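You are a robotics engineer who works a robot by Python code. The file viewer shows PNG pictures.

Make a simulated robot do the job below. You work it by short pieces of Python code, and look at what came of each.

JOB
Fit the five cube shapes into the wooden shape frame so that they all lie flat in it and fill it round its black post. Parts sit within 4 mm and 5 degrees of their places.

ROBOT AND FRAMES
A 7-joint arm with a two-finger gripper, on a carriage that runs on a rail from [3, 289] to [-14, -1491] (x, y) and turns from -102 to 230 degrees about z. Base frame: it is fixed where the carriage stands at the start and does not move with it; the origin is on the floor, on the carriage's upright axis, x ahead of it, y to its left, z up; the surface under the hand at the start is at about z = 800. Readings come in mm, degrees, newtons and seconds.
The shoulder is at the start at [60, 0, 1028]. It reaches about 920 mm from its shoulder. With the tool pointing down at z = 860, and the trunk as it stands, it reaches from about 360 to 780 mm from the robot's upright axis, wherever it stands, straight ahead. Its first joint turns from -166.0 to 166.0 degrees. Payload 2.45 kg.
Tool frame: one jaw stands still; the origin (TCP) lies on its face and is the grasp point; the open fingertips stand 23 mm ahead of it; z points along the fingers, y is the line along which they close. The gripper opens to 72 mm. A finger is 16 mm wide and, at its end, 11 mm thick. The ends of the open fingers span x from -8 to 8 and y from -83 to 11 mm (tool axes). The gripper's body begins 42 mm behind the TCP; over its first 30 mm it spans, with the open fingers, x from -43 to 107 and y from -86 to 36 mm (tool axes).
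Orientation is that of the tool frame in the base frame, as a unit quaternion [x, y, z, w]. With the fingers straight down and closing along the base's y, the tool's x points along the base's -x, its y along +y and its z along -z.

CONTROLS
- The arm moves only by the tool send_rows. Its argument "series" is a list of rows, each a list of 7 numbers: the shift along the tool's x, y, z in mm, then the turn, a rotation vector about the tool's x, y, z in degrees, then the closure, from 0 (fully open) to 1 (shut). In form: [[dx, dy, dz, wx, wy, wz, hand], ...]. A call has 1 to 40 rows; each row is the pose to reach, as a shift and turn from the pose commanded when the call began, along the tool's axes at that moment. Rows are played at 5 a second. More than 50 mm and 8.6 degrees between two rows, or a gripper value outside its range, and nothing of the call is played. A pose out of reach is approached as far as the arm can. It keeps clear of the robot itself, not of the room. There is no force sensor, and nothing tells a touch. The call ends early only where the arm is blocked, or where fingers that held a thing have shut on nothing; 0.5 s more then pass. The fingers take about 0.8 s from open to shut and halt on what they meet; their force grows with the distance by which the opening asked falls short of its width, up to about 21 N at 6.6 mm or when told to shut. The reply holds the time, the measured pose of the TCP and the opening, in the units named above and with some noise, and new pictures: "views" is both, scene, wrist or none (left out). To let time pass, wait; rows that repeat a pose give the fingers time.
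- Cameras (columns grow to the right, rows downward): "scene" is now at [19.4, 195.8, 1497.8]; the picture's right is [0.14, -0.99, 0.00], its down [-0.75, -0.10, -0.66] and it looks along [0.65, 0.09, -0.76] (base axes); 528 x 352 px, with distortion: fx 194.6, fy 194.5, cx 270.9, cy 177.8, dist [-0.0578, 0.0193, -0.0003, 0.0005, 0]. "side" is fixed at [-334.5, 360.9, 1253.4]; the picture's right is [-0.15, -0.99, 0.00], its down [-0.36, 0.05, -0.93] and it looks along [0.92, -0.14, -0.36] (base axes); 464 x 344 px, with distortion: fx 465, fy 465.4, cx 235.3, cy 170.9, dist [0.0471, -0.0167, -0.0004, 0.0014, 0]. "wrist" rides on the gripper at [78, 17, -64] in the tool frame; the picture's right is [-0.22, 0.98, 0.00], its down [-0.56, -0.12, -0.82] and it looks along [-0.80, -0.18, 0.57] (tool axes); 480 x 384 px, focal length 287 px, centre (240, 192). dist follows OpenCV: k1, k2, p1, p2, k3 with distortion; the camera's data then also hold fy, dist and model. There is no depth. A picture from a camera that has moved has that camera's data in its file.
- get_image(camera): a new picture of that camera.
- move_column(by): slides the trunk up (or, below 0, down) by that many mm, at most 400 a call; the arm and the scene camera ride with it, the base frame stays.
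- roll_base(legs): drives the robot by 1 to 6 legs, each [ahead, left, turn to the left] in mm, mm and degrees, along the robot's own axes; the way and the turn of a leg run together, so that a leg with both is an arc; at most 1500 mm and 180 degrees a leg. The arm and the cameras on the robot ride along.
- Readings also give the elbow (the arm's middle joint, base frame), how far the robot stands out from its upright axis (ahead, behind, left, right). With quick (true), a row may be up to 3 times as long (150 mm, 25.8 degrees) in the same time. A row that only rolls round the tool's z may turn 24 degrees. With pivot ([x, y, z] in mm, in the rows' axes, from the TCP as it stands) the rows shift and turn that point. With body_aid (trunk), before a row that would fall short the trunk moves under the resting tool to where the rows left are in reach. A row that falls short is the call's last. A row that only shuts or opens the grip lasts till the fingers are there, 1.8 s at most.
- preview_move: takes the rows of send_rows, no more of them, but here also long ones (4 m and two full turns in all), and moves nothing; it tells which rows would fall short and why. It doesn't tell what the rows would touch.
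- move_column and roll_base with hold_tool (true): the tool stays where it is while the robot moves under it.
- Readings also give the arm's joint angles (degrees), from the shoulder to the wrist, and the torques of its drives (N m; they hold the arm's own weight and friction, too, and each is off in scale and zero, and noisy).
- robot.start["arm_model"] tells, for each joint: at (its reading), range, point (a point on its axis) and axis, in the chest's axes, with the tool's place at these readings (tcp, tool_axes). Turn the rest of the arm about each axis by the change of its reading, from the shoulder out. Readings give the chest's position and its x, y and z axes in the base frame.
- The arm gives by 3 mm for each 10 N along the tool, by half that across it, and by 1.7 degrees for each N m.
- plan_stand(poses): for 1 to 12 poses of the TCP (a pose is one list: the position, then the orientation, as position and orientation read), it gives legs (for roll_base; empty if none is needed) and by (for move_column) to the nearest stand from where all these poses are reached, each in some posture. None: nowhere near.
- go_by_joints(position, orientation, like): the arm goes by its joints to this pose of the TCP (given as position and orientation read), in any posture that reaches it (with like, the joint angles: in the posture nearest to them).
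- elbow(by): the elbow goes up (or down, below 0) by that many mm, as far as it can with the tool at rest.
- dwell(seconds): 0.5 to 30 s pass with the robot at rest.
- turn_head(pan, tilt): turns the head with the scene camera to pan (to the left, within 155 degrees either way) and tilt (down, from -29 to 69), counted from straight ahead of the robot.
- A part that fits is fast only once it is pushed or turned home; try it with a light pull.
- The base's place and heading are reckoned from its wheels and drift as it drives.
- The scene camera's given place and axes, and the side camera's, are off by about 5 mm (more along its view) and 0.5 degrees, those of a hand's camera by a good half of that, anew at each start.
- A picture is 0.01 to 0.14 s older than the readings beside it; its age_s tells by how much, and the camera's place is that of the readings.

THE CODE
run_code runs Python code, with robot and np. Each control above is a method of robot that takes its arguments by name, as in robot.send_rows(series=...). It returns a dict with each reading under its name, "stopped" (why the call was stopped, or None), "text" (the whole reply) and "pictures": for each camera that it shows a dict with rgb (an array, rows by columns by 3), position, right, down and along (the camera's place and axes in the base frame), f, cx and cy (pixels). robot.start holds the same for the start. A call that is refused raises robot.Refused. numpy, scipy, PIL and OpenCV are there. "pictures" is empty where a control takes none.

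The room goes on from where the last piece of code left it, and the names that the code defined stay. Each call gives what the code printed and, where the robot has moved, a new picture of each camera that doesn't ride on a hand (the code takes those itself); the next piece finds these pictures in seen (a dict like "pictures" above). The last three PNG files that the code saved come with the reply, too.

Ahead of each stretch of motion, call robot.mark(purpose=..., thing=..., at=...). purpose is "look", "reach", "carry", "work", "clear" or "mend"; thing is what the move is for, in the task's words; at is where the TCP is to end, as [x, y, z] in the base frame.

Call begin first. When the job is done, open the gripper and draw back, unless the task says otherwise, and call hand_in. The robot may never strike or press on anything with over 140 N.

Request:
begin()

```text
The code runs in /workdir/runs/start0.
time_s: 0.0
position: [464.9, -58.6, 1084.3]
orientation: [0.0, 1.0, 0.0, 0.001]
finger_gap: 71.8
joint angles: [-18.0, 13.6, -31.1, 112.3, -9.6, 66.0, -35.0]
joint torques: [1.58, -12.85, -1.51, -7.85, 0.01, -0.03, 0.03]
elbow: [187.9, 21.7, 1413.9]
trunk travel left (down, up): [-511.0, 79.0]
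robot x, y, heading: [-1.0, 0.8, 0.0]
stands out: [529.0, 228.0, 500.0, 1702.0]
chest position: [-0.0, 1.1, 1029.5]
chest axes: [[1.0, 0.0, 0.0], [0.0, 1.0, 0.0], [0.0, 0.0, 1.0]]
head pan, tilt: [8.0, 49.1]
at 0 s; pictures: scene, side
```

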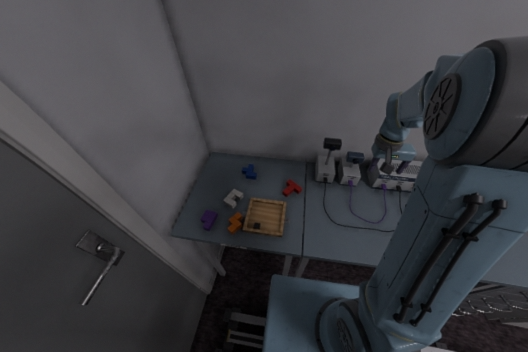

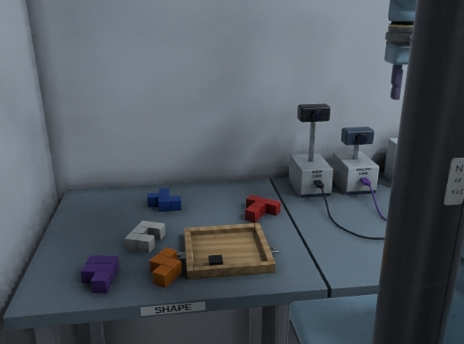

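```python
import numpy as np, cv2, json
from PIL import Image
s=robot.start
for k,v in s.items():
    if k not in('pictures','text'): print(k,v)
for k,p in s['pictures'].items():
    print(k,{a:(b if a!='rgb' else b.shape) for a,b in p.items()})
def save(name,rgb,box=None,z=1):
    im=Image.fromarray(np.asarray(rgb).astype(np.uint8))
    if box: im=im.crop(box)
    im=im.resize((int(im.width*z),int(im.height*z)),Image.BICUBIC)
    im.save(name)
save('a.png',s['pictures']['side']['rgb'],(60,170,310,320),5)
save('b.png',s['pictures']['scene']['rgb'],(180,145,320,255),8)
w=robot.get_image(camera='wrist')
print(w['text'])
print({a:(b if a!='rgb' else b.shape) for a,b in w['pictures']['wrist'].items()})
save('c.png',w['pictures']['wrist']['rgb'],None,2)
```

```text
stopped None
time_s 0.0
position [464.9, -58.6, 1084.3]
orientation [0.0, 1.0, 0.0, 0.001]
finger_gap 71.8
joint angles [-18.0, 13.6, -31.1, 112.3, -9.6, 66.0, -35.0]
joint torques [1.58, -12.85, -1.51, -7.85, 0.01, -0.03, 0.03]
elbow [187.9, 21.7, 1413.9]
trunk travel left (down, up) [-511.0, 79.0]
robot x, y, heading [-1.0, 0.8, 0.0]
stands out [529.0, 228.0, 500.0, 1702.0]
chest position [-0.0, 1.1, 1029.5]
chest axes [[1.0, 0.0, 0.0], [0.0, 1.0, 0.0], [0.0, 0.0, 1.0]]
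head pan, tilt [8.0, 49.1]
arm_model {'at': [-18.05, 13.59, -31.12, 112.33, -9.59, 65.97, -35.03], 'range': [[-164.0, 164.0], [-84.0, 118.0], [-147.0, 147.0], [2.0, 147.0], [-164.0, 164.0], [-164.0, 164.0], [-172.0, 172.0]], 'point': [[60.0, 0.0, -168.4], [60.0, 0.0, 0.0], [87.2, 8.9, 118.4], [187.1, 20.6, 386.8], [291.3, -5.5, 360.7], [466.5, -59.2, 238.3], [466.5, -59.2, 168.3]], 'axis': [[0.0, 0.0, -1.0], [-0.3098, 0.9508, 0.0], [0.2234, 0.0728, 0.972], [0.2124, 0.9696, -0.1214], [0.7951, -0.2437, -0.5554], [0.4971, 0.7091, -0.5002], [0.0001, -0.0001, -1.0]], 'slides': [False, False, False, False, False, False, False], 'tcp': [466.6, -59.2, 56.7], 'tool_axes': [[-1.0, 0.0, -0.0001], [0.0, 1.0, -0.0001], [0.0001, -0.0001, -1.0]]}
scene {'position': array([  19.4,  195.8, 1497.8]), 'right': array([ 0.139 , -0.9903,  0.    ]), 'down': array([-0.7481, -0.105 , -0.6552]), 'along': array([ 0.6488,  0.0911, -0.7555]), 'f': 194.6, 'cx': 270.9, 'cy': 177.8, 'fy': 194.5, 'dist': array([-0.0578,  0.0193, -0.0003,  0.0005,  0.    ]), 'model': 'radial', 'age_s': 0.044, 'rgb': (352, 528, 3)}
wrist {'position': array([ 389.5,  -41.1, 1150.9]), 'right': array([ 0.2166,  0.9762, -0.001 ]), 'down': array([ 0.5604, -0.1235,  0.819 ]), 'along': array([ 0.7994, -0.178 , -0.5738]), 'f': 287.0, 'cx': 240.0, 'cy': 192.0, 'age_s': 0.016, 'rgb': (384, 480, 3)}
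side {'position': array([-334.5,  360.9, 1253.4]), 'right': array([-0.1508, -0.9886,  0.    ]), 'down': array([-0.3587,  0.0547, -0.9318]), 'along': array([ 0.9212, -0.1406, -0.3629]), 'f': 465.0, 'cx': 235.3, 'cy': 170.9, 'fy': 465.4, 'dist': array([ 0.0471, -0.0167, -0.0004,  0.0014,  0.    ]), 'model': 'radial', 'age_s': 0.017, 'rgb': (344, 464, 3)}
taken
{'position': array([ 389.5,  -41.1, 1150.9]), 'right': array([ 0.2166,  0.9762, -0.001 ]), 'down': array([ 0.5604, -0.1235,  0.819 ]), 'along': array([ 0.7994, -0.178 , -0.5738]), 'f': 287.0, 'cx': 240.0, 'cy': 192.0, 'age_s': 0.016, 'rgb': (384, 480, 3)}
at 0 s; pictures: a.png, b.png, c.png
```

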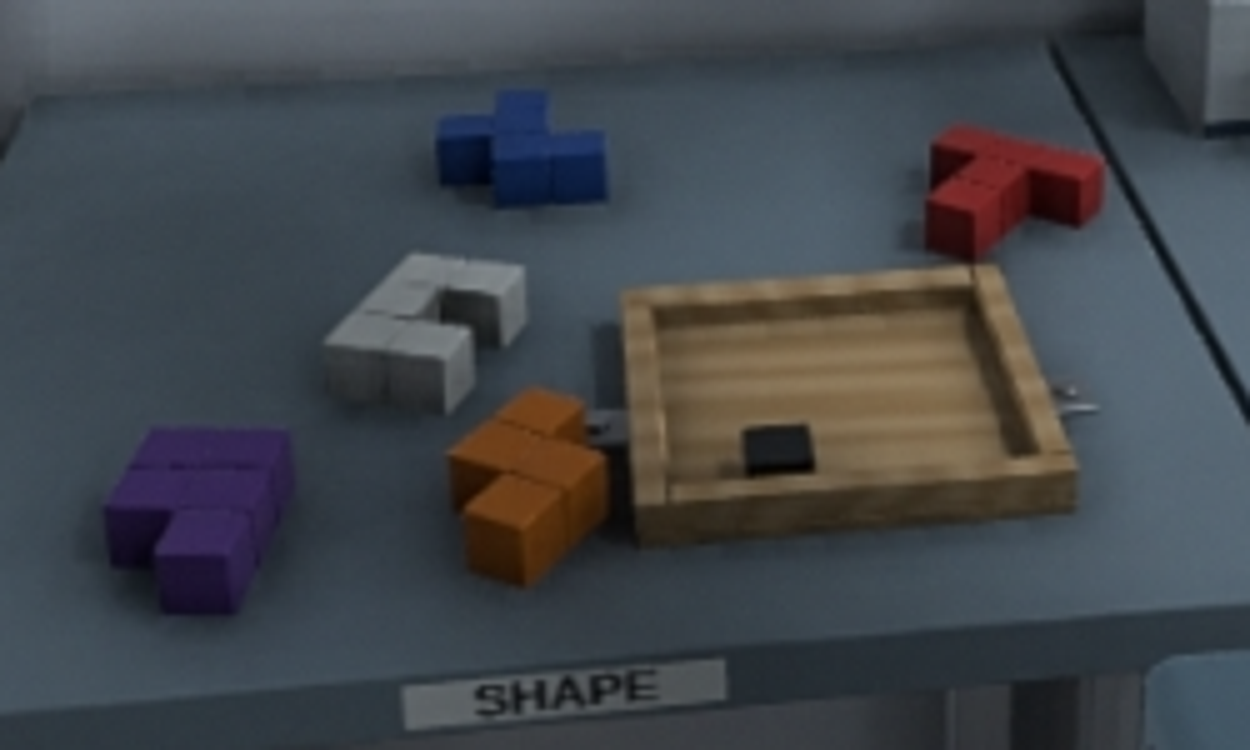

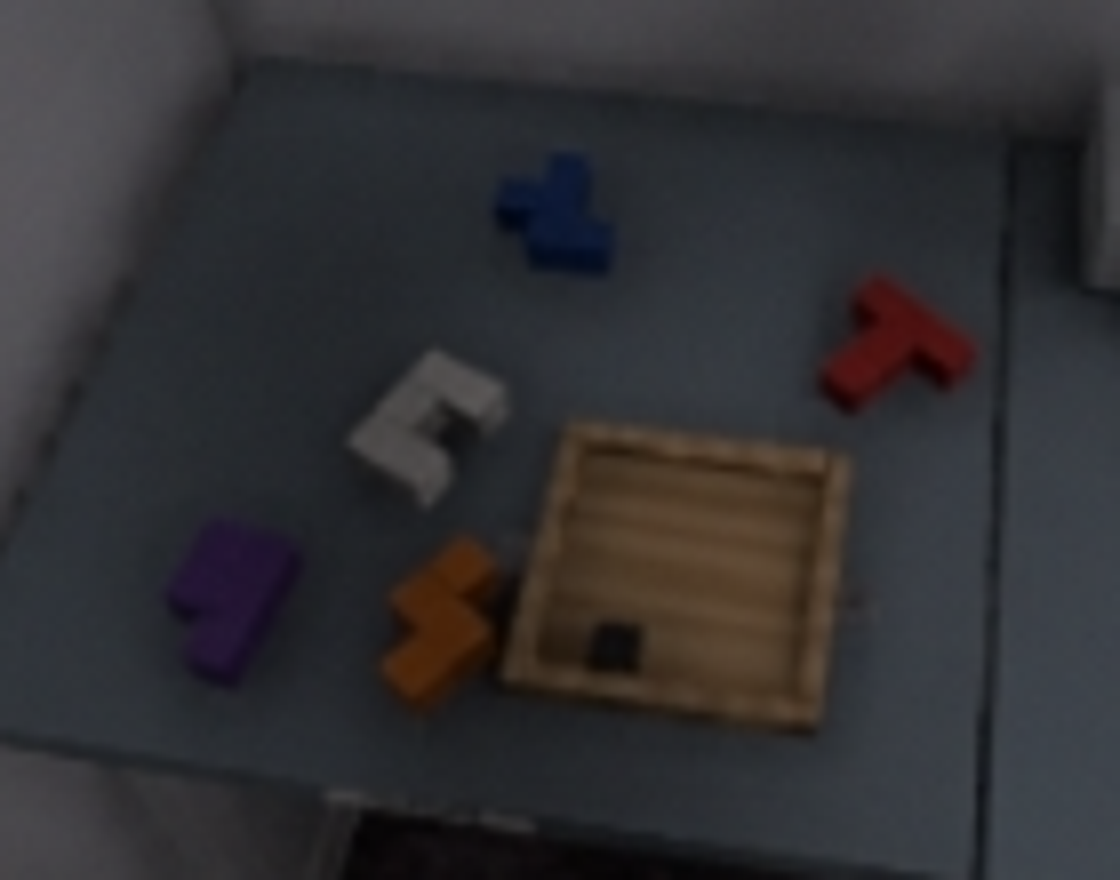

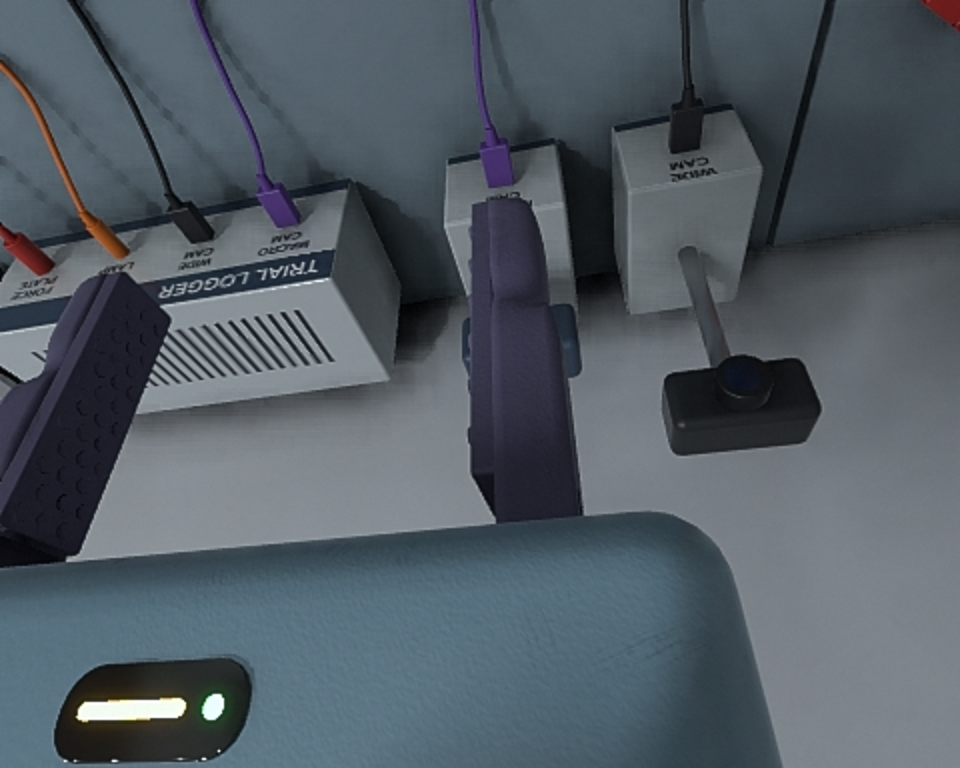

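```python
from scipy.spatial.transform import Rotation as Rot
from scipy.optimize import least_squares
def getavg(cam,n=12):
    acc=None
    for i in range(n):
        p=robot.get_image(camera=cam)['pictures'][cam]
        acc=p['rgb'].astype(float) if acc is None else acc+p['rgb']
    p=dict(p); p['rgb']=acc/n
    return p
def camR(p): return np.array([p['right'],p['down'],p['along']],float)
def K(p): return np.array([[p['f'],0,p['cx']],[0,p.get('fy',p['f']),p['cy']],[0,0,1.]])
def proj(p,X):
    X=np.atleast_2d(np.asarray(X,float))
    c=(X-p['position'])@camR(p).T
    x=c[:,0]/c[:,2]; y=c[:,1]/c[:,2]
    if 'dist' in p:
        k1,k2,p1,p2,k3=p['dist']; r2=x*x+y*y
        d=1+k1*r2+k2*r2*r2+k3*r2**3
        x,y=x*d+2*p1*x*y+p2*(r2+2*x*x), y*d+p1*(r2+2*y*y)+2*p2*x*y
    return np.c_[p['f']*x+p['cx'],p.get('fy',p['f'])*y+p['cy']]
def ray(p,uv):
    uv=np.atleast_2d(np.asarray(uv,float))
    n=cv2.undistortPoints(uv.reshape(-1,1,2),K(p),np.array(p.get('dist',np.zeros(5)),float)).reshape(-1,2)
    d=np.c_[n,np.ones(len(n))]@camR(p)
    return d/np.linalg.norm(d,axis=1)[:,None]
def back(p,uv,z):
    d=ray(p,uv); t=(z-p['position'][2])/d[:,2]
    return p['position']+d*t[:,None]
def tri(obs):
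    A=np.zeros((3,3));b=np.zeros(3)
    for p,uv in obs:
        d=ray(p,uv)[0];M=np.eye(3)-np.outer(d,d);A+=M;b+=M@p['position']
    X=np.linalg.solve(A,b)
    return X,[np.round(proj(p,X)[0]-uv,1) for p,uv in obs]
def ortho(p,z,x0,x1,y0,y1,sc=3,gain=1.0):
    xs=x1-(np.arange(int((x1-x0)*sc))+.5)/sc; ys=y1-(np.arange(int((y1-y0)*sc))+.5)/sc
    X,Y=np.meshgrid(xs,ys,indexing='ij')
    uv=proj(p,np.c_[X.ravel(),Y.ravel(),np.full(X.size,z)]).reshape(X.shape+(2,)).astype(np.float32)
    return np.clip(cv2.remap(p['rgb'].astype(np.float32),uv[...,0],uv[...,1],cv2.INTER_CUBIC)*gain,0,255)
S0=getavg('scene');D0=getavg('side')
save('a.png',np.clip(D0['rgb']*1.6,0,255),(60,170,310,320),6)
save('b.png',np.clip(S0['rgb']*2.2,0,255),(180,145,320,255),10)
sd=lambda u,v:np.array([60+u/5-.5,170+v/5-.5]); sc=lambda u,v:np.array([180+u/8-.5,145+v/8-.5])
for n,a,b in [('fl',(620,292),(566,421)),('fr',(997,265),(852,456)),('nr',(1078,470),(820,718)),('nl',(637,507),(500,677)),('Utop',(412,253),(436,348)),('Ul',(323,343),(347,440))]:
    print(n,tri([(D0,sd(*a)),(S0,sc(*b))]))
```

```text
fl (array([477.6040511 , 343.82089825, 822.5095459 ]), [array([-2.4, -0.9]), array([1. , 0.6])])
fr (array([477.53571404, 193.23082842, 821.70705562]), [array([-1.9, -0.5]), array([0.8, 0.5])])
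nr (array([332.26753788, 194.60594989, 818.61268329]), [array([-2.4, -0.6]), array([1. , 0.6])])
nl (array([330.67717998, 345.05781711, 820.36972066]), [array([-2.6, -0.9]), array([1.1, 0.6])])
Utop (array([511.52530019, 423.43640838, 828.36886909]), [array([-2. , -0.8]), array([0.9, 0.5])])
Ul (array([446.88959602, 453.90781789, 826.79415523]), [array([-2.3, -1. ]), array([1. , 0.5])])
at 0 s; pictures: a.png, b.png
```

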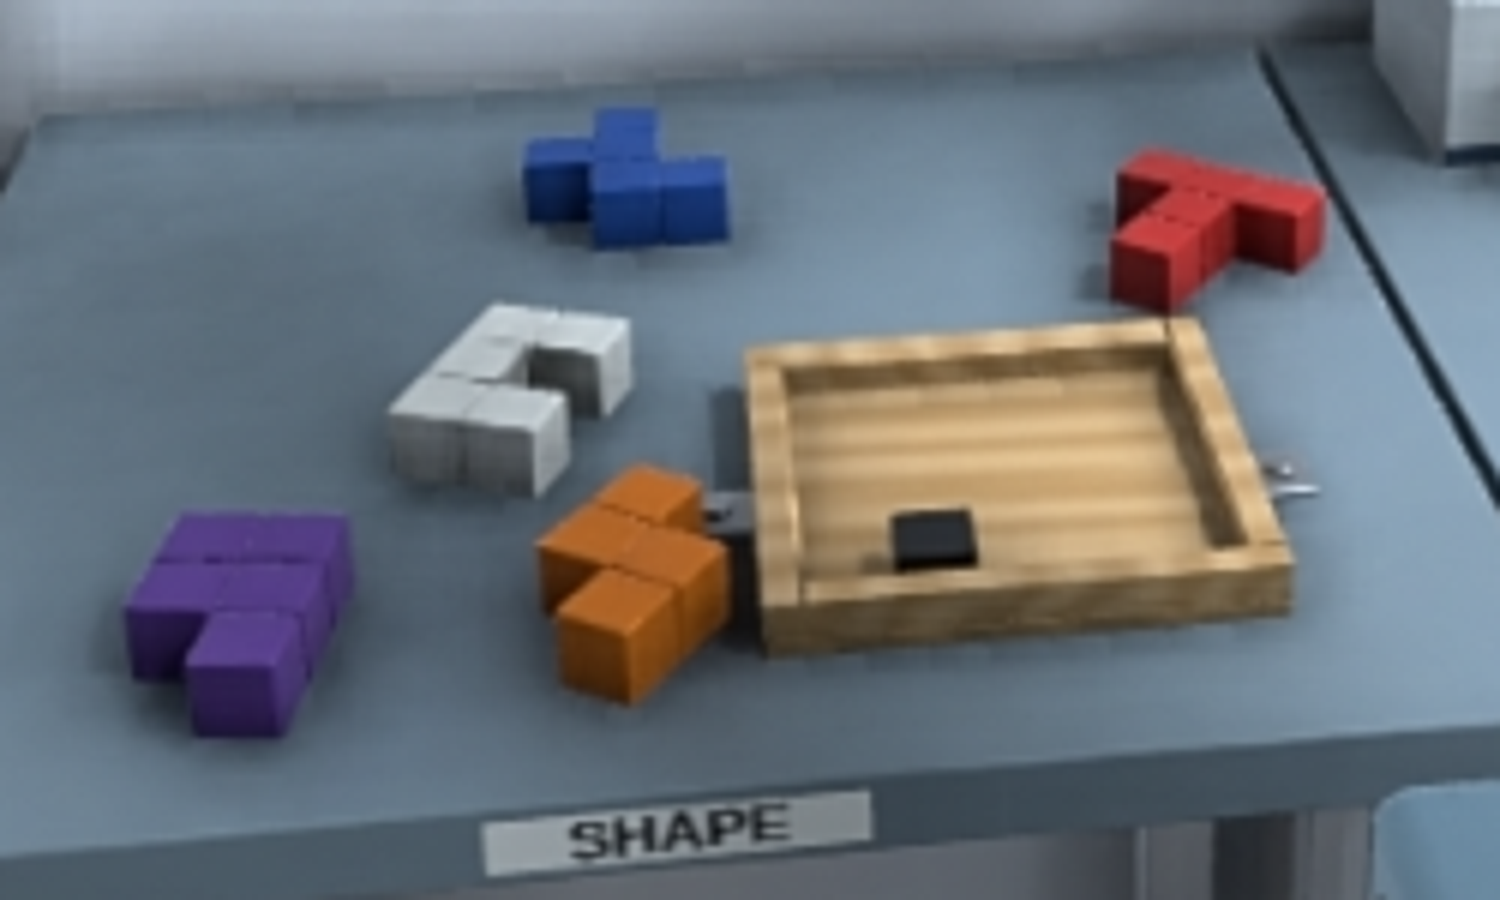

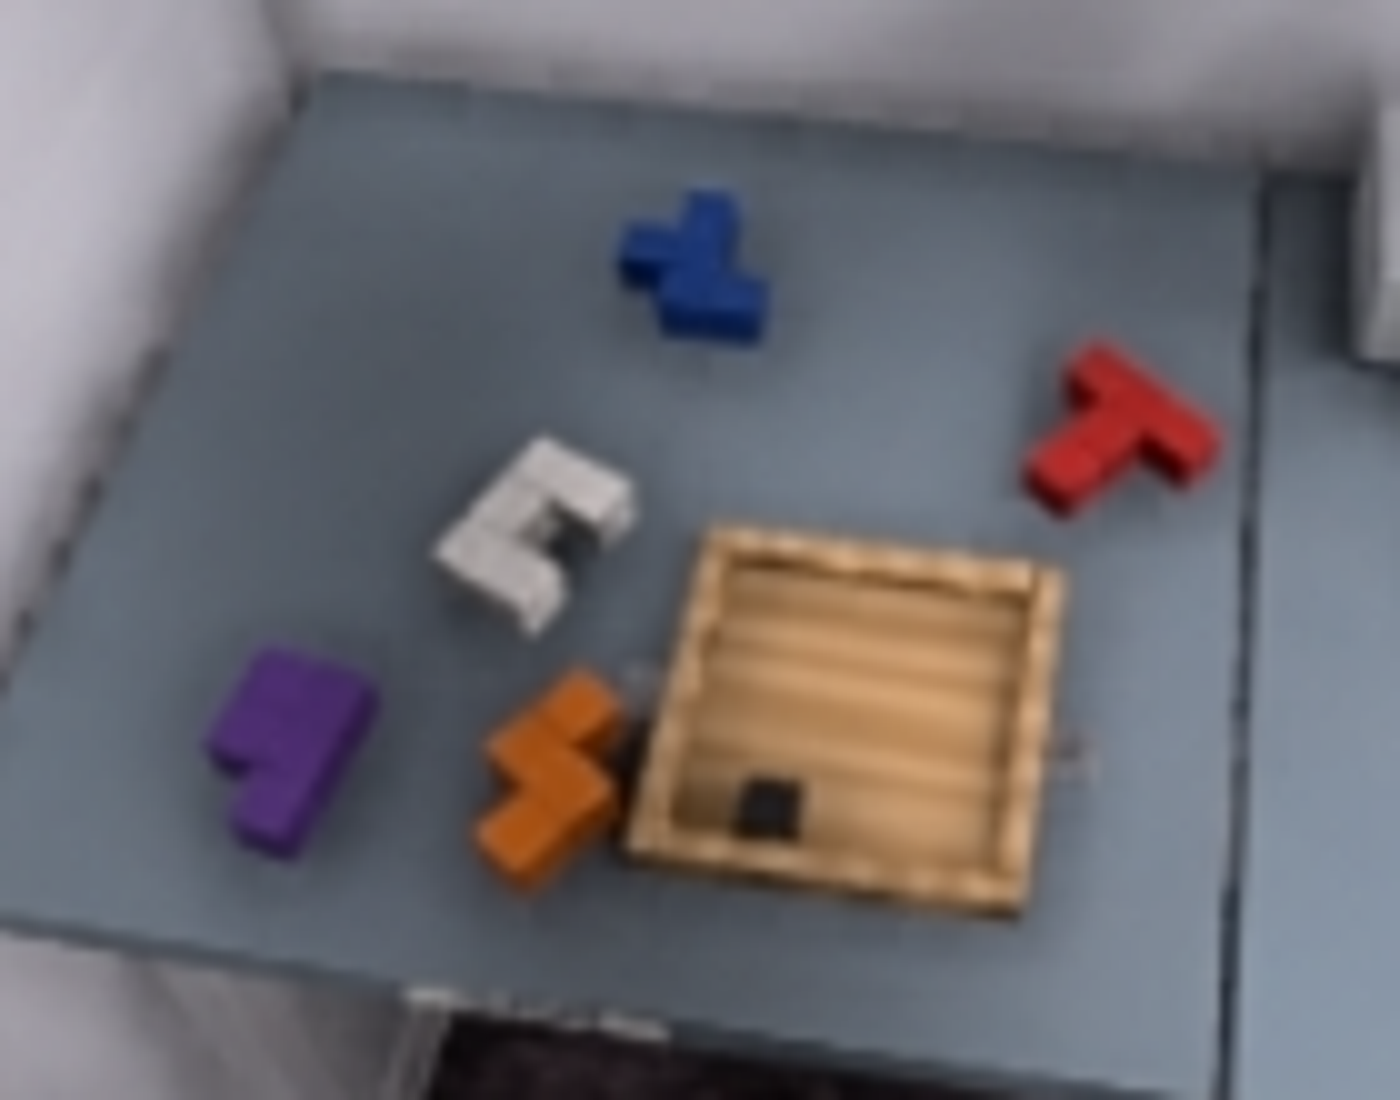

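```python
def grid(im,x0,x1,y0,y1,sc,step=50):
    im=np.ascontiguousarray(im.astype(np.uint8))
    for x in range(int(np.ceil(x0/step)*step),int(x1)+1,step):
        v=int((x1-x)*sc); cv2.line(im,(0,v),(im.shape[1],v),(255,255,0),1); cv2.putText(im,str(x),(2,v-2),0,.4,(255,255,0),1)
    for y in range(int(np.ceil(y0/step)*step),int(y1)+1,step):
        u=int((y1-y)*sc); cv2.line(im,(u,0),(u,im.shape[0]),(255,255,0),1); cv2.putText(im,str(y),(u+2,12),0,.4,(255,255,0),1)
    return im
B=(280,720,80,600)
save('a.png',grid(ortho(D0,824,*B,sc=2.4,gain=1.6),*B,2.4))
save('b.png',grid(ortho(S0,824,*B,sc=2.4,gain=2.2),*B,2.4))
# picture coords: row r down (= -x), col c right (= -y)
shapes={'blue':[(0,1),(1,0),(1,1),(2,1),(2,2)],'red':[(0,0),(0,1),(0,2),(1,1),(2,1)],
'white':[(0,0),(0,1),(1,0),(2,0),(2,1)],'purple':[(0,0),(0,1),(1,0),(1,1),(2,1)],'orange':[(0,0),(1,0),(1,1),(2,1)]}
def norm(c):
    c=np.array(c);c=c-c.min(0);return tuple(sorted(map(tuple,c.tolist())))
def variants(c,flip):
    out={}
    for f in ([0,1] if flip else [0]):
        d=np.array(c)*([1,-1] if f else [1,1])
        for k in range(4):
            out.setdefault(norm(d),(f,k)); d=np.c_[-d[:,1],d[:,0]]
    return out
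def solve(post,flip):
    V={n:variants(c,flip) for n,c in shapes.items()}; sols=[]
    def rec(g,left,info):
        if not left: sols.append((dict(g),dict(info)));return
        e=next((r,c) for r in range(5) for c in range(5) if (r,c) not in g)
        for n in left:
            for v,fk in V[n].items():
                cs=[(r-v[0][0]+e[0],c-v[0][1]+e[1]) for r,c in v]
                if all(0<=r<5 and 0<=c<5 and (r,c) not in g for r,c in cs):
                    rec({**g,**{q:n for q in cs}},left-{n},{**info,n:fk})
    rec({post:'#'},set(shapes),{});return sols
for g,i in solve((4,1),True):
    print(i); print('\n'.join(''.join(g[r,c][0] for c in range(5)) for r in range(5)))
```

```text
{'orange': (0, 0), 'blue': (0, 2), 'white': (0, 2), 'red': (0, 1), 'purple': (0, 3)}
obbww
oobbw
robww
rrrpp
r#ppp
at 0 s; pictures: a.png, b.png
```

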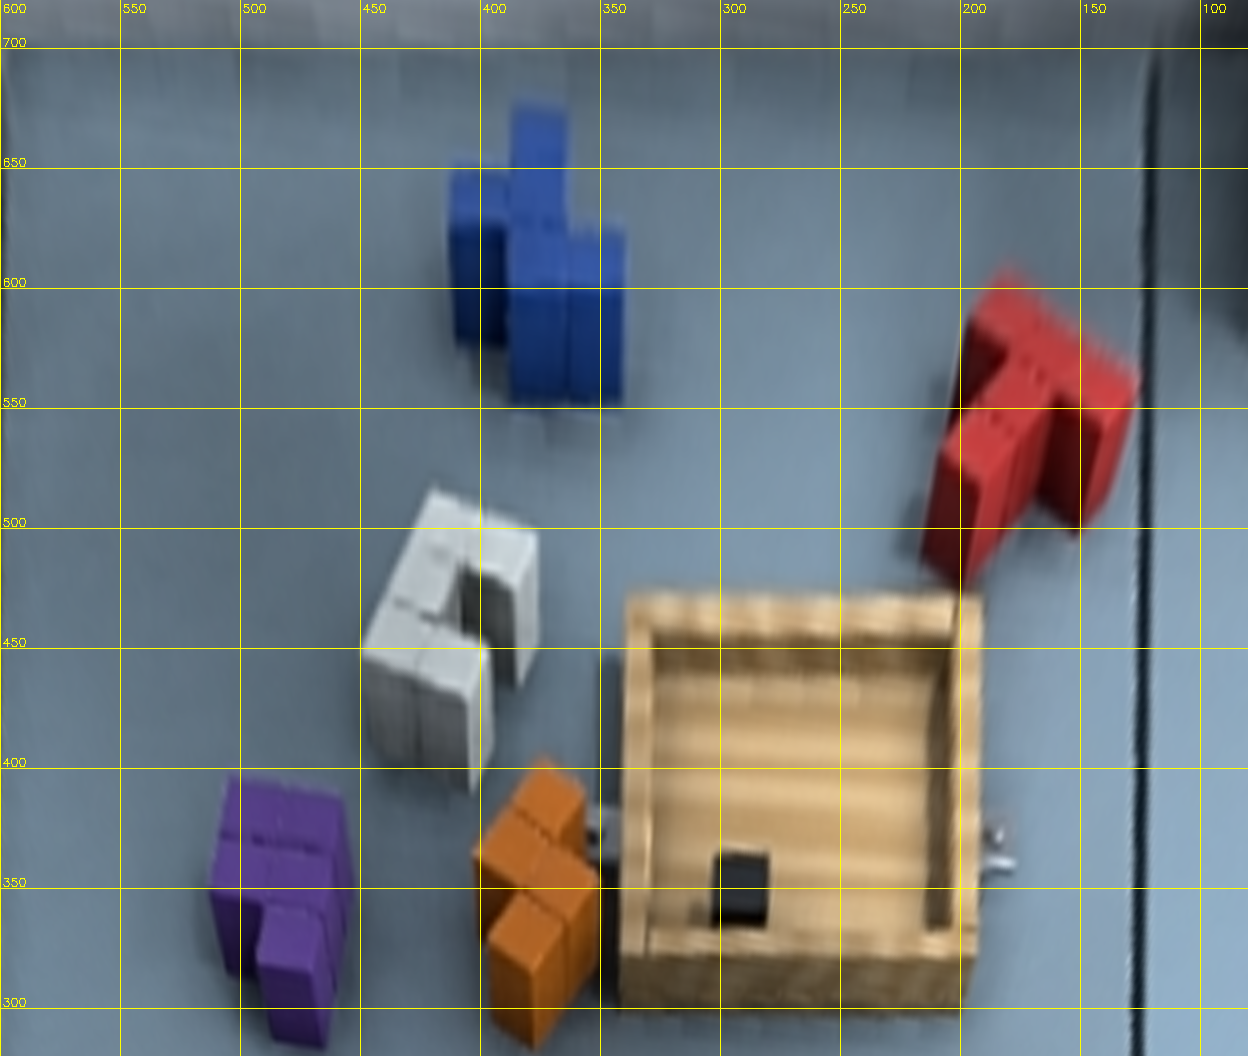

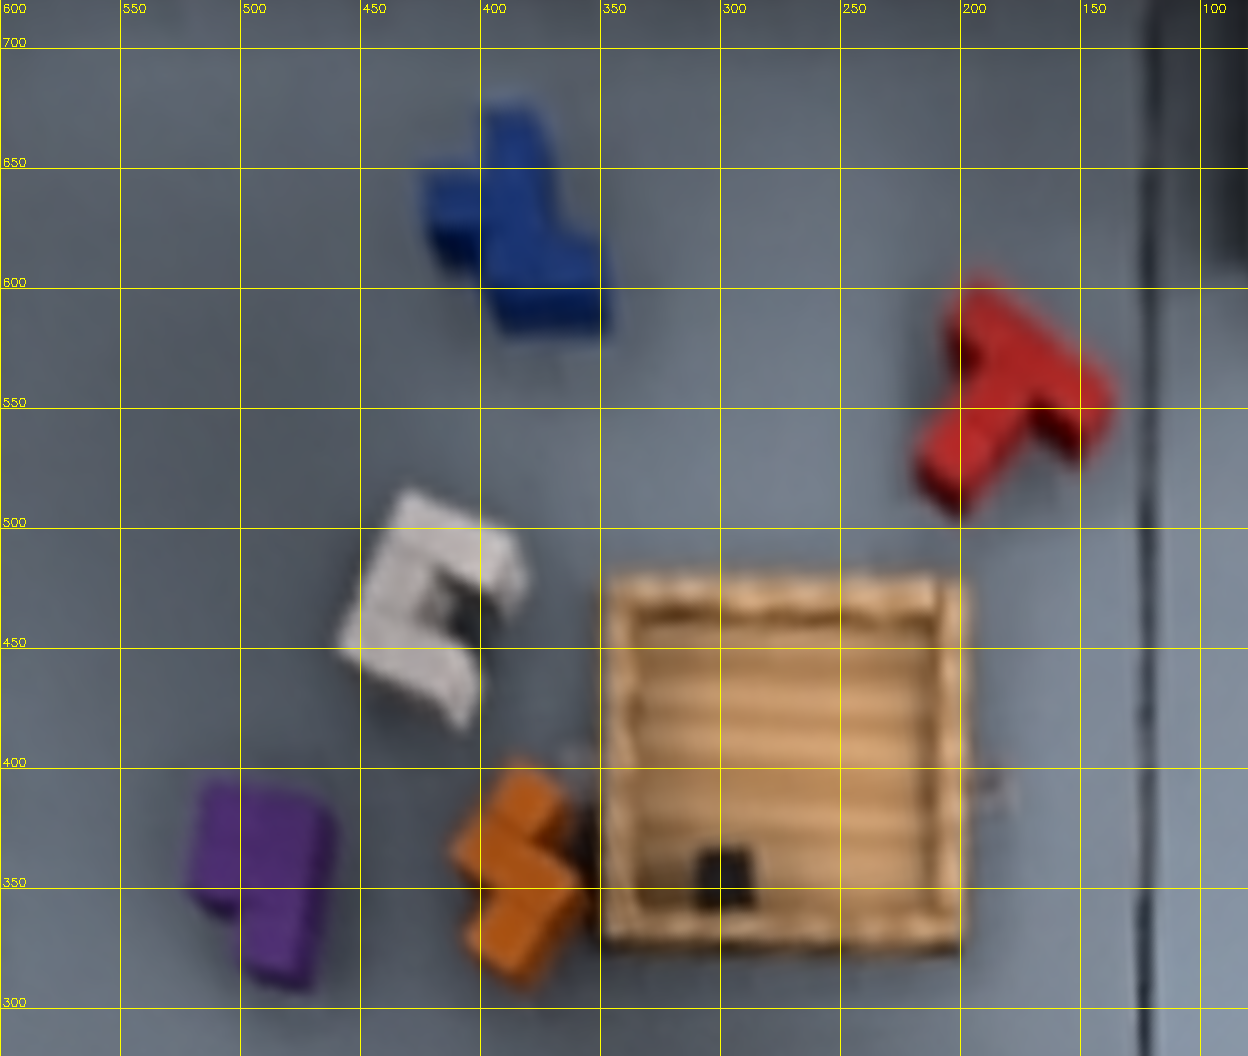

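```python
W0=getavg('wrist')
r=robot.get_image(camera='wrist'); print({k:v for k,v in r.items() if k!='pictures'})
Rt=Rot.from_quat(s['orientation']).as_matrix(); pt=np.array(s['position'])
print('cam in tool',Rt.T@(W0['position']-pt)); print(camR(W0)@Rt)
def draw(p,segs,z=2,box=None,gain=1.3,col=(0,255,0)):
    im=Image.fromarray(np.clip(p['rgb']*gain,0,255).astype(np.uint8))
    box=box or (0,0,im.width,im.height)
    im=im.crop(box); im=np.array(im.resize((int(im.width*z),int(im.height*z)),Image.BICUBIC))
    for a,b in segs:
        if min((np.array([a,b])-p['position'])@p['along'])<5: continue
        uv=(proj(p,[a,b])+.5-np.array(box[:2]))*z-.5
        cv2.line(im,tuple(int(q) for q in uv[0]*16),tuple(int(q) for q in uv[1]*16),col,1,cv2.LINE_AA,4)
    return im
def boxsegs(lo,hi,R=np.eye(3),t=np.zeros(3)):
    c=[np.array([(lo,hi)[i][0],(lo,hi)[j][1],(lo,hi)[k][2]],float) for i in(0,1) for j in(0,1) for k in(0,1)]
    return [(R@c[a]+t,R@c[b]+t) for a in range(8) for b in range(a) if bin(a^b).count('1')==1]
save('a.png',draw(W0,boxsegs((-8,0,-42),(8,11,23),Rt,pt)+boxsegs((-8,-83,-42),(8,-72,23),Rt,pt),4,(0,70,320,300),2))
def Rpsi(psi):
    return Rot.from_euler('z',psi,degrees=True).as_matrix()@np.diag([-1.,1,-1])
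def quat(psi): return list(Rot.from_matrix(Rpsi(psi)).as_quat())
poses=[[455,415,832]+quat(68),[412,245,840]+quat(-90),[624,358,837]+quat(-90),[440,295,845]+quat(90),[358,397,837]+quat(57),[362,485,837]+quat(80),[590,195,837]+quat(-125),[352,330,845]+quat(0)]
print(robot.plan_stand(poses=poses)['text'])
print('wall',back(S0,[[211,152.5],[306,162.5]],800),back(D0,[[66,189],[269,177.5]],800))
print('left',back(S0,[[211,152.5],[171,234]],800))
print('widecam',tri([(D0,np.array([314,112])),(S0,np.array([332,144]))]))
```

```text
{'stopped': None, 'text': 'taken', 'taken': ''}
cam in tool [ 75.26664933  17.5        -66.75066665]
[[-0.21659757  0.9762      0.0014332 ]
 [-0.56203688 -0.1235     -0.81787756]
 [-0.7982508  -0.178       0.57539765]]
legs: [[1.4, 153.5, 0.0]]
by: 0.0
wall [[752.53460502 624.78044926 800.        ]
 [745.96049937 116.90342323 800.        ]] [[758.58752097 610.74796894 800.        ]
 [756.7063139  106.01945387 800.        ]]
left [[752.53460502 624.78044926 800.        ]
 [280.9864845  621.43525869 800.        ]]
widecam (array([664.15909948,  31.96559448, 994.17383608]), [array([-1.9, -0.4]), array([1. , 0.5])])
at 0 s; pictures: scene, side, a.png
```

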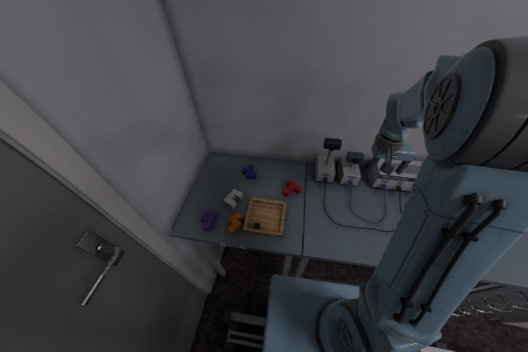

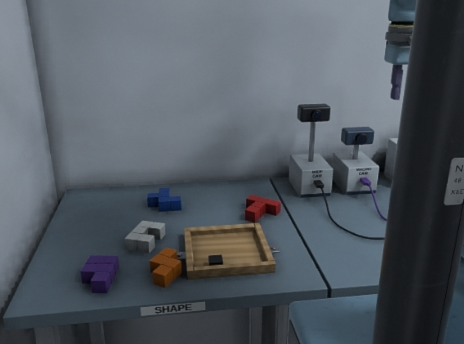

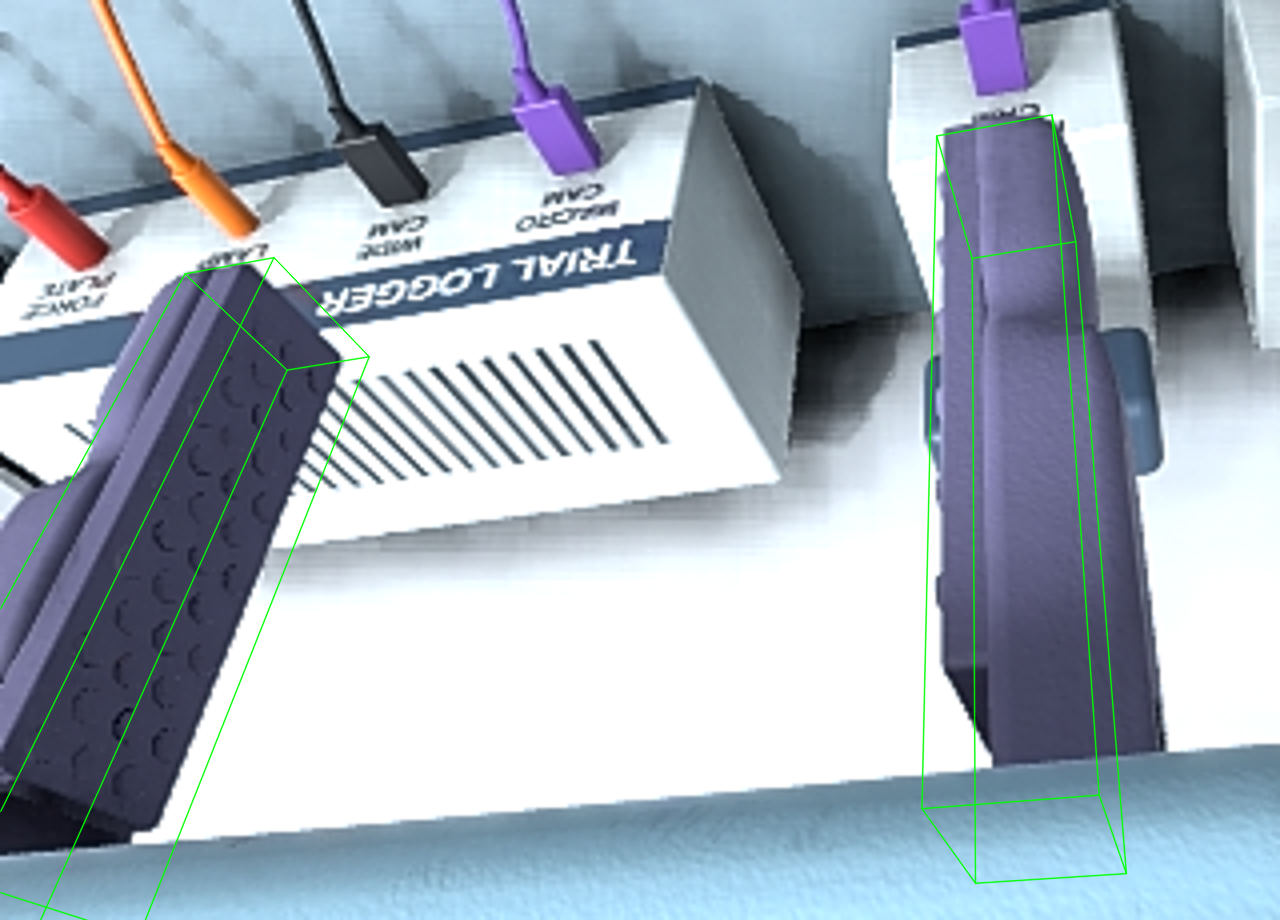

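```python
for q in poses: print(np.round(q[:3]),robot.plan_stand(poses=[q])['text'].replace('\n',' '))
cmd={'p':np.array(s['position'],float),'R':Rpsi(0)}
def torow(p,R,h,c=None):
    c=c or cmd
    return [*map(float,c['R'].T@(np.asarray(p)-c['p'])),*map(float,Rot.from_matrix(c['R'].T@R).as_rotvec(degrees=True)),float(h)]
seq=[((440,190,930),55),((455,415,832),68),((440,330,890),-10),((412,245,840),-90),((520,300,890),-90),((624,358,837),-90),((520,330,890),0),((440,295,845),90),((358,397,837),57),((362,485,837),80),((380,260,850),0),((480,220,890),-60),((590,195,837),-125),((480,220,890),-60),((352,330,845),0)]
r=robot.preview_move(series=[torow(p,Rpsi(a),0) for p,a in seq]); print(r)
```

```text
[455 415 832] legs: [] by: 0.0
[412 245 840] legs: [] by: 0.0
[624 358 837] legs: [[2.0, 215.8, 0.0]] by: 0.0
[440 295 845] legs: [] by: 0.0
[358 397 837] legs: [] by: 0.0
[362 485 837] legs: [] by: 0.0
[590 195 837] legs: [] by: 0.0
[352 330 845] legs: [] by: 0.0
{'stopped': None, 'text': 'every row is in reach', 'every row is in reach': '', 'pictures': {}}
at 0 s; pictures: scene, side
```

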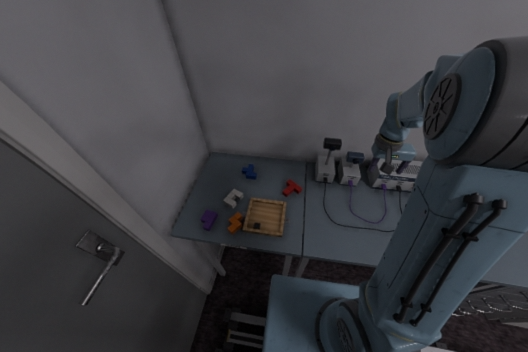

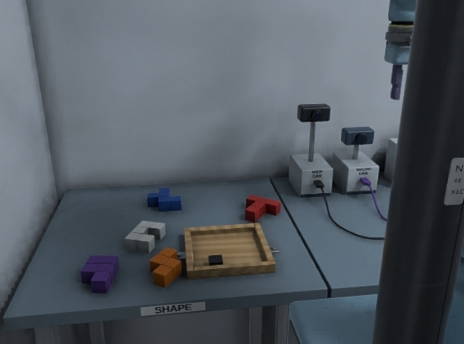

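```python
sol=["obbww","oobbw","robww","rrrpp","r#ppp"]
cells={n:[(r,c) for r in range(5) for c in range(5) if sol[r][c]==n[0]] for n in shapes}
# piece-local axes = frame axes when it is in place; origin = centre of the cell it is gripped by
ref={'white':(2,3),'blue':(0,1),'orange':(1,0),'purple':(3,3),'red':(4,0)}
def Rz(a): return Rot.from_euler('z',a,degrees=True).as_matrix()
def lcells(n): return [(-(r-ref[n][0]),-(c-ref[n][1])) for r,c in cells[n]]
def outline(n):
    cs=set(lcells(n));E={}
    for x,y in cs:
        if (x,y-1) not in cs:E[(x-.5,y-.5)]=(x+.5,y-.5)
        if (x+1,y) not in cs:E[(x+.5,y-.5)]=(x+.5,y+.5)
        if (x,y+1) not in cs:E[(x+.5,y+.5)]=(x-.5,y+.5)
        if (x-1,y) not in cs:E[(x-.5,y+.5)]=(x-.5,y-.5)
    a=min(E);P=[a]
    while E[P[-1]]!=a:P.append(E[P[-1]])
    P=np.array(P);d=np.roll(P,-1,0)-P
    return P[np.abs(d-np.roll(d,1,0)).sum(1)>0]
est={'white':[446,415,158],'blue':[612,356,180],'orange':[367,391,-33],'purple':[356,502,80],'red':[588,183,-125]}
def psegs(n,e,a=24,z0=800):
    P=np.c_[outline(n)*a,np.zeros(len(outline(n)))]@Rz(e[2]).T+[e[0],e[1],z0]
    T=P+[0,0,a]
    return list(zip(T,np.roll(T,-1,0)))+list(zip(P,T))+list(zip(P,np.roll(P,-1,0)))
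def allsegs(): return sum([psegs(n,e) for n,e in est.items()],[])+boxsegs((330,194,800),(478,344,820))+boxsegs((342,206,808),(466,332,820))
camT=np.array([75.27,17.5,-66.75]); camRt=Rot.from_matrix(camR(W0)@Rt).as_matrix()
def vcam(p,R,rgb=None,T=None,RR=None):
    T=camT if T is None else T; RR=camRt if RR is None else RR
    A=RR@R.T
    return dict(position=np.asarray(p)+R@T,right=A[0],down=A[1],along=A[2],f=287.,cx=240.,cy=192.,rgb=rgb)
ims=[draw(vcam(p,Rpsi(a),W0['rgb']*.5),allsegs(),1.3) for p,a in [((440,150,960),50),((435,200,930),62),((440,330,880),68),((455,400,862),68)]]
save('a.png',np.vstack([np.hstack(ims[:2]),np.hstack(ims[2:])]))
save('b.png',draw(D0,allsegs(),5,(60,170,310,320)))
```

```text
at 0 s; pictures: a.png, b.png
```

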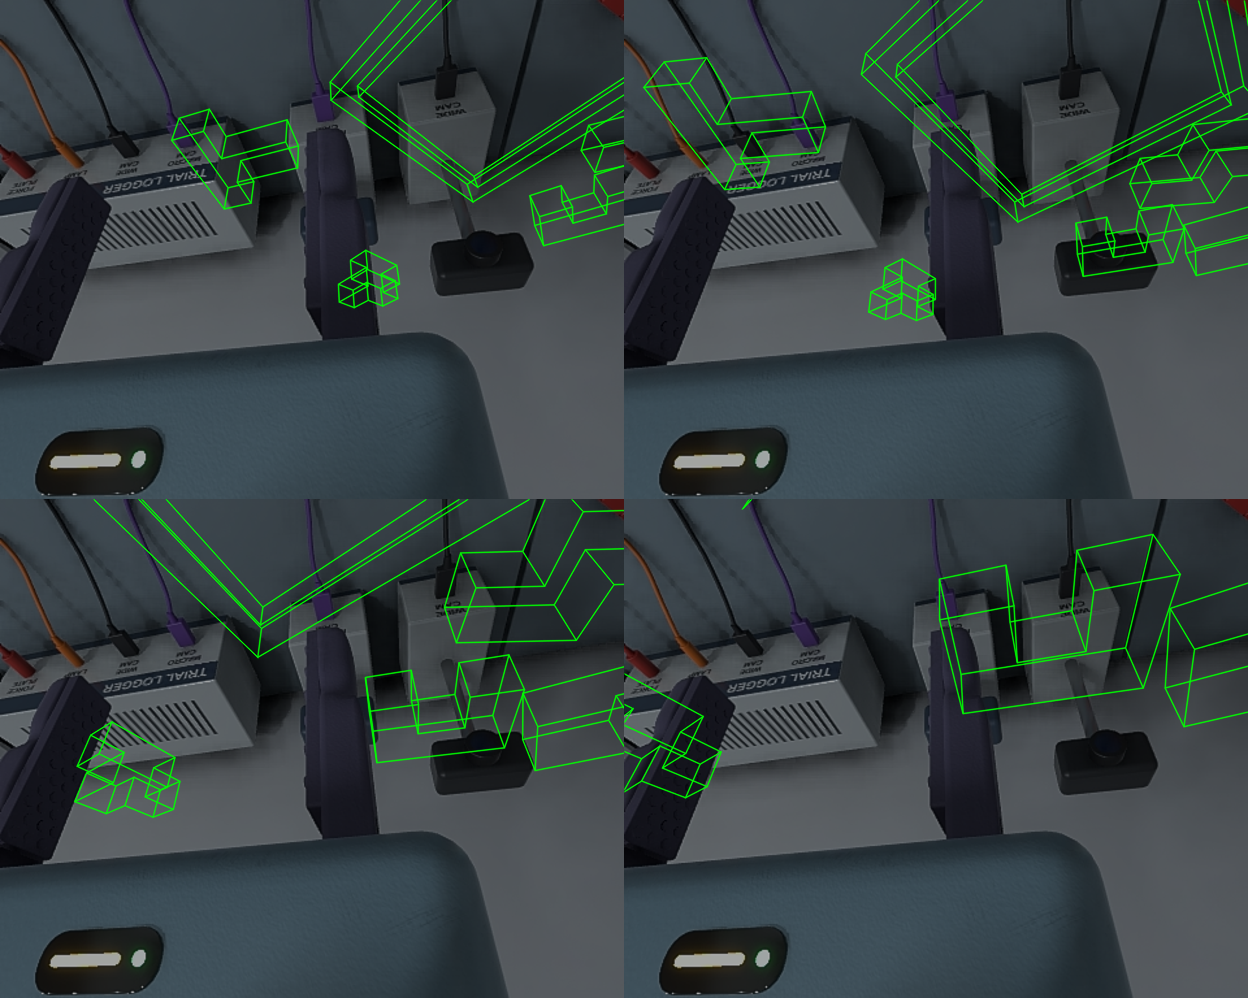

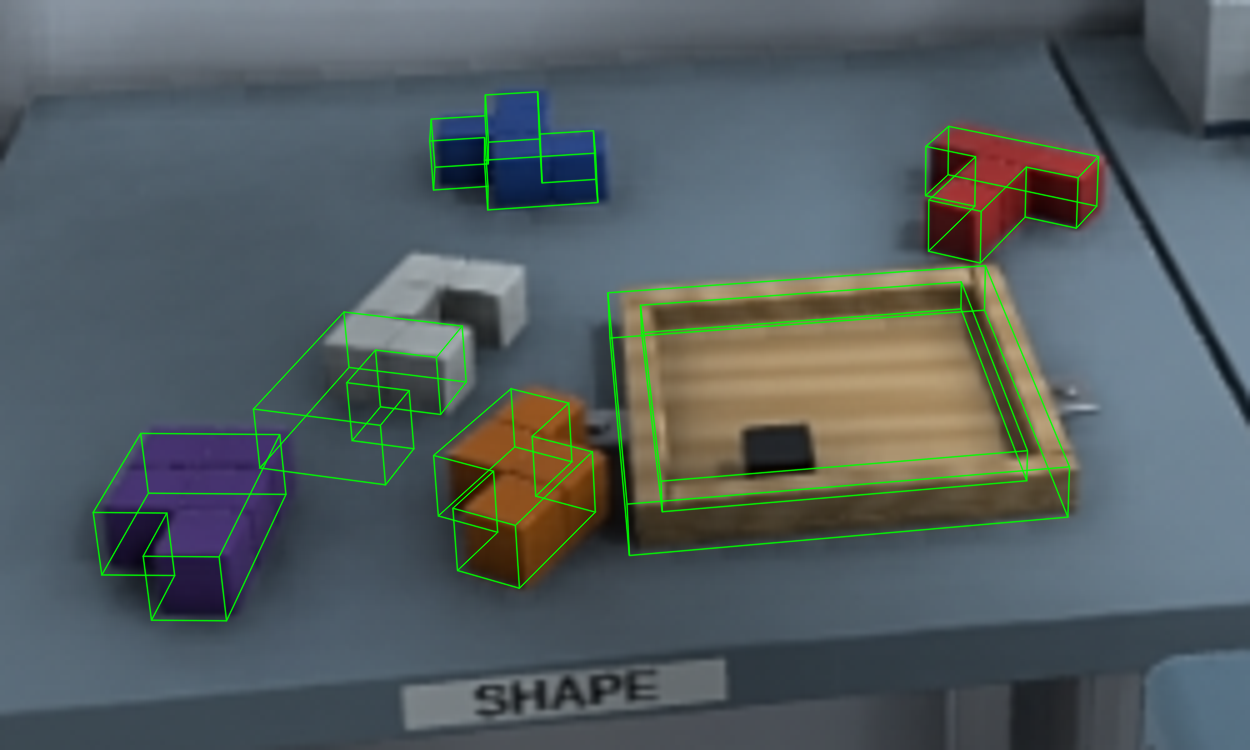

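```python
from scipy.interpolate import PchipInterpolator, CubicSpline
est['white']=[491,396,158]
cmd.update(psi=0.,h=0.)
def H(gap): return float(np.clip(1-gap/72.,0,1))
def plan(wps,v=38.,w=8.0,ramp=3,vend=None):
    """wps: list of (p,psi,h); a smooth path through them from the commanded pose"""
    Q=np.array([[*cmd['p'],cmd['psi'],cmd['h']]]+[[*p,a,h] for p,a,h in wps],float)
    d=np.maximum(np.maximum(np.linalg.norm(np.diff(Q[:,:3],axis=0),axis=1)/v,np.abs(np.diff(Q[:,3]))/w),1e-3)
    t=np.r_[0,np.cumsum(d**.7)]
    D=PchipInterpolator(t,Q)(np.linspace(0,t[-1],2000))
    c=np.r_[0,np.cumsum(np.maximum(np.linalg.norm(np.diff(D[:,:3],axis=0),axis=1)/v,np.abs(np.diff(D[:,3]))/w)+1e-9)]
    for n in range(1,200):
        st=np.minimum(np.minimum(np.arange(1,n+1),np.arange(n,0,-1))/ramp,1)
        if st.sum()>=c[-1]-1e-4:break
    u=np.cumsum(st)/st.sum()*c[-1]
    return np.array([np.interp(u,c,D[:,i]) for i in range(5)]).T
log=[]
def play(Q,views='none'):
    for i in range(0,len(Q),40):
        q=Q[i:i+40]
        r=robot.send_rows(series=[torow(a[:3],Rpsi(a[3]),np.clip(a[4],0,1)) for a in q],views=views)
        cmd.update(p=np.array(q[-1][:3],float),R=Rpsi(q[-1][3]),psi=float(q[-1][3]),h=float(q[-1][4]))
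        Rm=Rot.from_quat(r['orientation']).as_matrix()
        print('t',r['time_s'],'rows',len(q),'stopped',r['stopped'],'cmd',np.round(cmd['p'],1),round(cmd['psi'],2),'err',np.round(r['position']-cmd['p'],1),'rot err',np.round(Rot.from_matrix(Rm@cmd['R'].T).as_rotvec(degrees=True),2),'gap',r['finger_gap'])
        print('  joints',r['joint angles'],'tq',r['joint torques'],'chest',r['chest position'])
        log.append((dict(cmd),r))
        if r['stopped']: print(r['text']); break
    return r
views=[]
def snap(tag,n=8):
    p=getavg('wrist',n); r=log[-1][1]
    p.update(tag=tag,tp=np.array(r['position']),tR=Rot.from_quat(r['orientation']).as_matrix(),gap=r['finger_gap'],cp=cmd['p'].copy(),cR=cmd['R'].copy())
    print('cam in tool',np.round(p['tR'].T@(p['position']-p['tp']),2),np.round(Rot.from_matrix((camR(p)@p['tR']).T@camRt).as_rotvec(degrees=True),2))
    views.append(p); return p
robot.mark(purpose='reach',thing='white cube shape',at=[480,400,830])
r=play(plan([((425,160,945),68,0)]))
print(r['text'])
V=snap('in1'); save('a.png',draw(V,[],2.6,gain=1.5))
```

```text
t 2.7 rows 11 stopped None cmd [425. 160. 945.] 68.0 err [ 2.4  0.  -0.7] rot err [-0.22  0.13 -0.02] gap 71.8
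  joints [-28.9, 24.2, -6.6, 124.7, -4.5, 36.5, -58.5] tq [1.75, -16.59, -0.62, -5.47, 0.08, -0.22, 0.11] chest [-0.1, 1.0, 1029.5]
time_s: 2.7
position: [427.4, 160.0, 944.3]
orientation: [-0.559, 0.829, -0.001, -0.002]
finger_gap: 71.8
joint angles: [-28.9, 24.2, -6.6, 124.7, -4.5, 36.5, -58.5]
joint torques: [1.75, -16.59, -0.62, -5.47, 0.08, -0.22, 0.11]
elbow: [239.2, 93.9, 1383.6]
joints allow a turn about the tool's z of: [360.0, -160.0]
trunk travel left (down, up): [-511.0, 79.0]
robot x, y, heading: [-1.0, 0.8, 0.0]
stands out: [511.0, 228.0, 501.0, 1702.0]
chest position: [-0.1, 1.0, 1029.5]
chest axes: [[1.0, 0.0, 0.0001], [0.0, 1.0, 0.0], [-0.0001, 0.0, 1.0]]
head pan, tilt: [8.0, 49.1]
cam in tool [ 76.86  17.08 -65.15] [-0.01 -0.25  0.07]
at 3 s; pictures: scene, side, a.png
```

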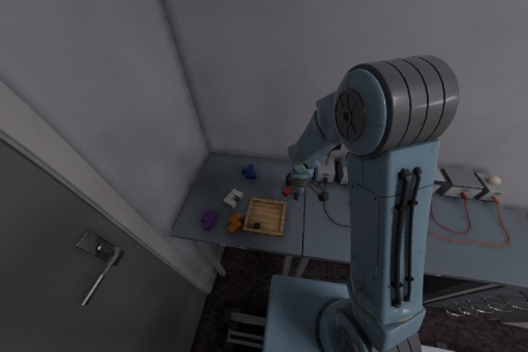

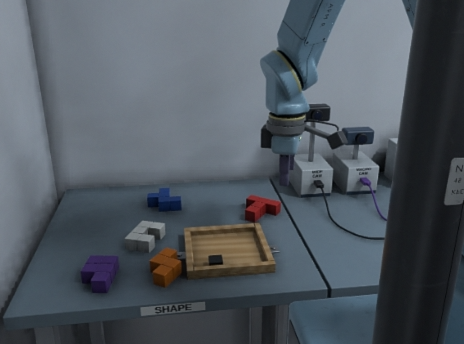

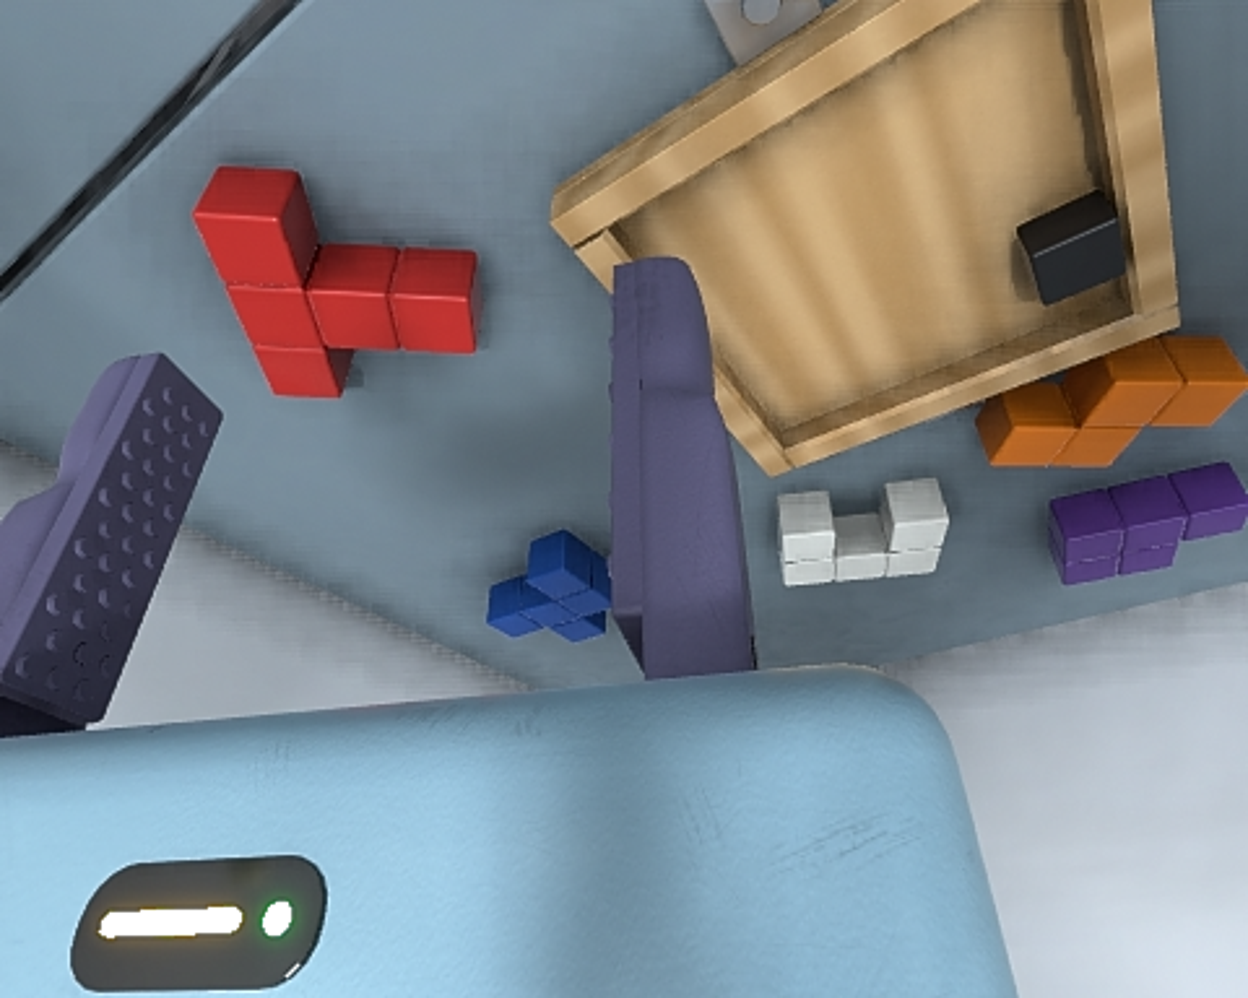

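```python
save('a.png',draw(V,[],9,(65,55,200,160),gain=1.7))
save('b.png',draw(V,[],5,(200,0,480,230),gain=1.5))
save('c.png',draw(V,[],10,(370,50,480,150),gain=2.0))
```

```text
at 3 s; pictures: a.png, b.png, c.png
```

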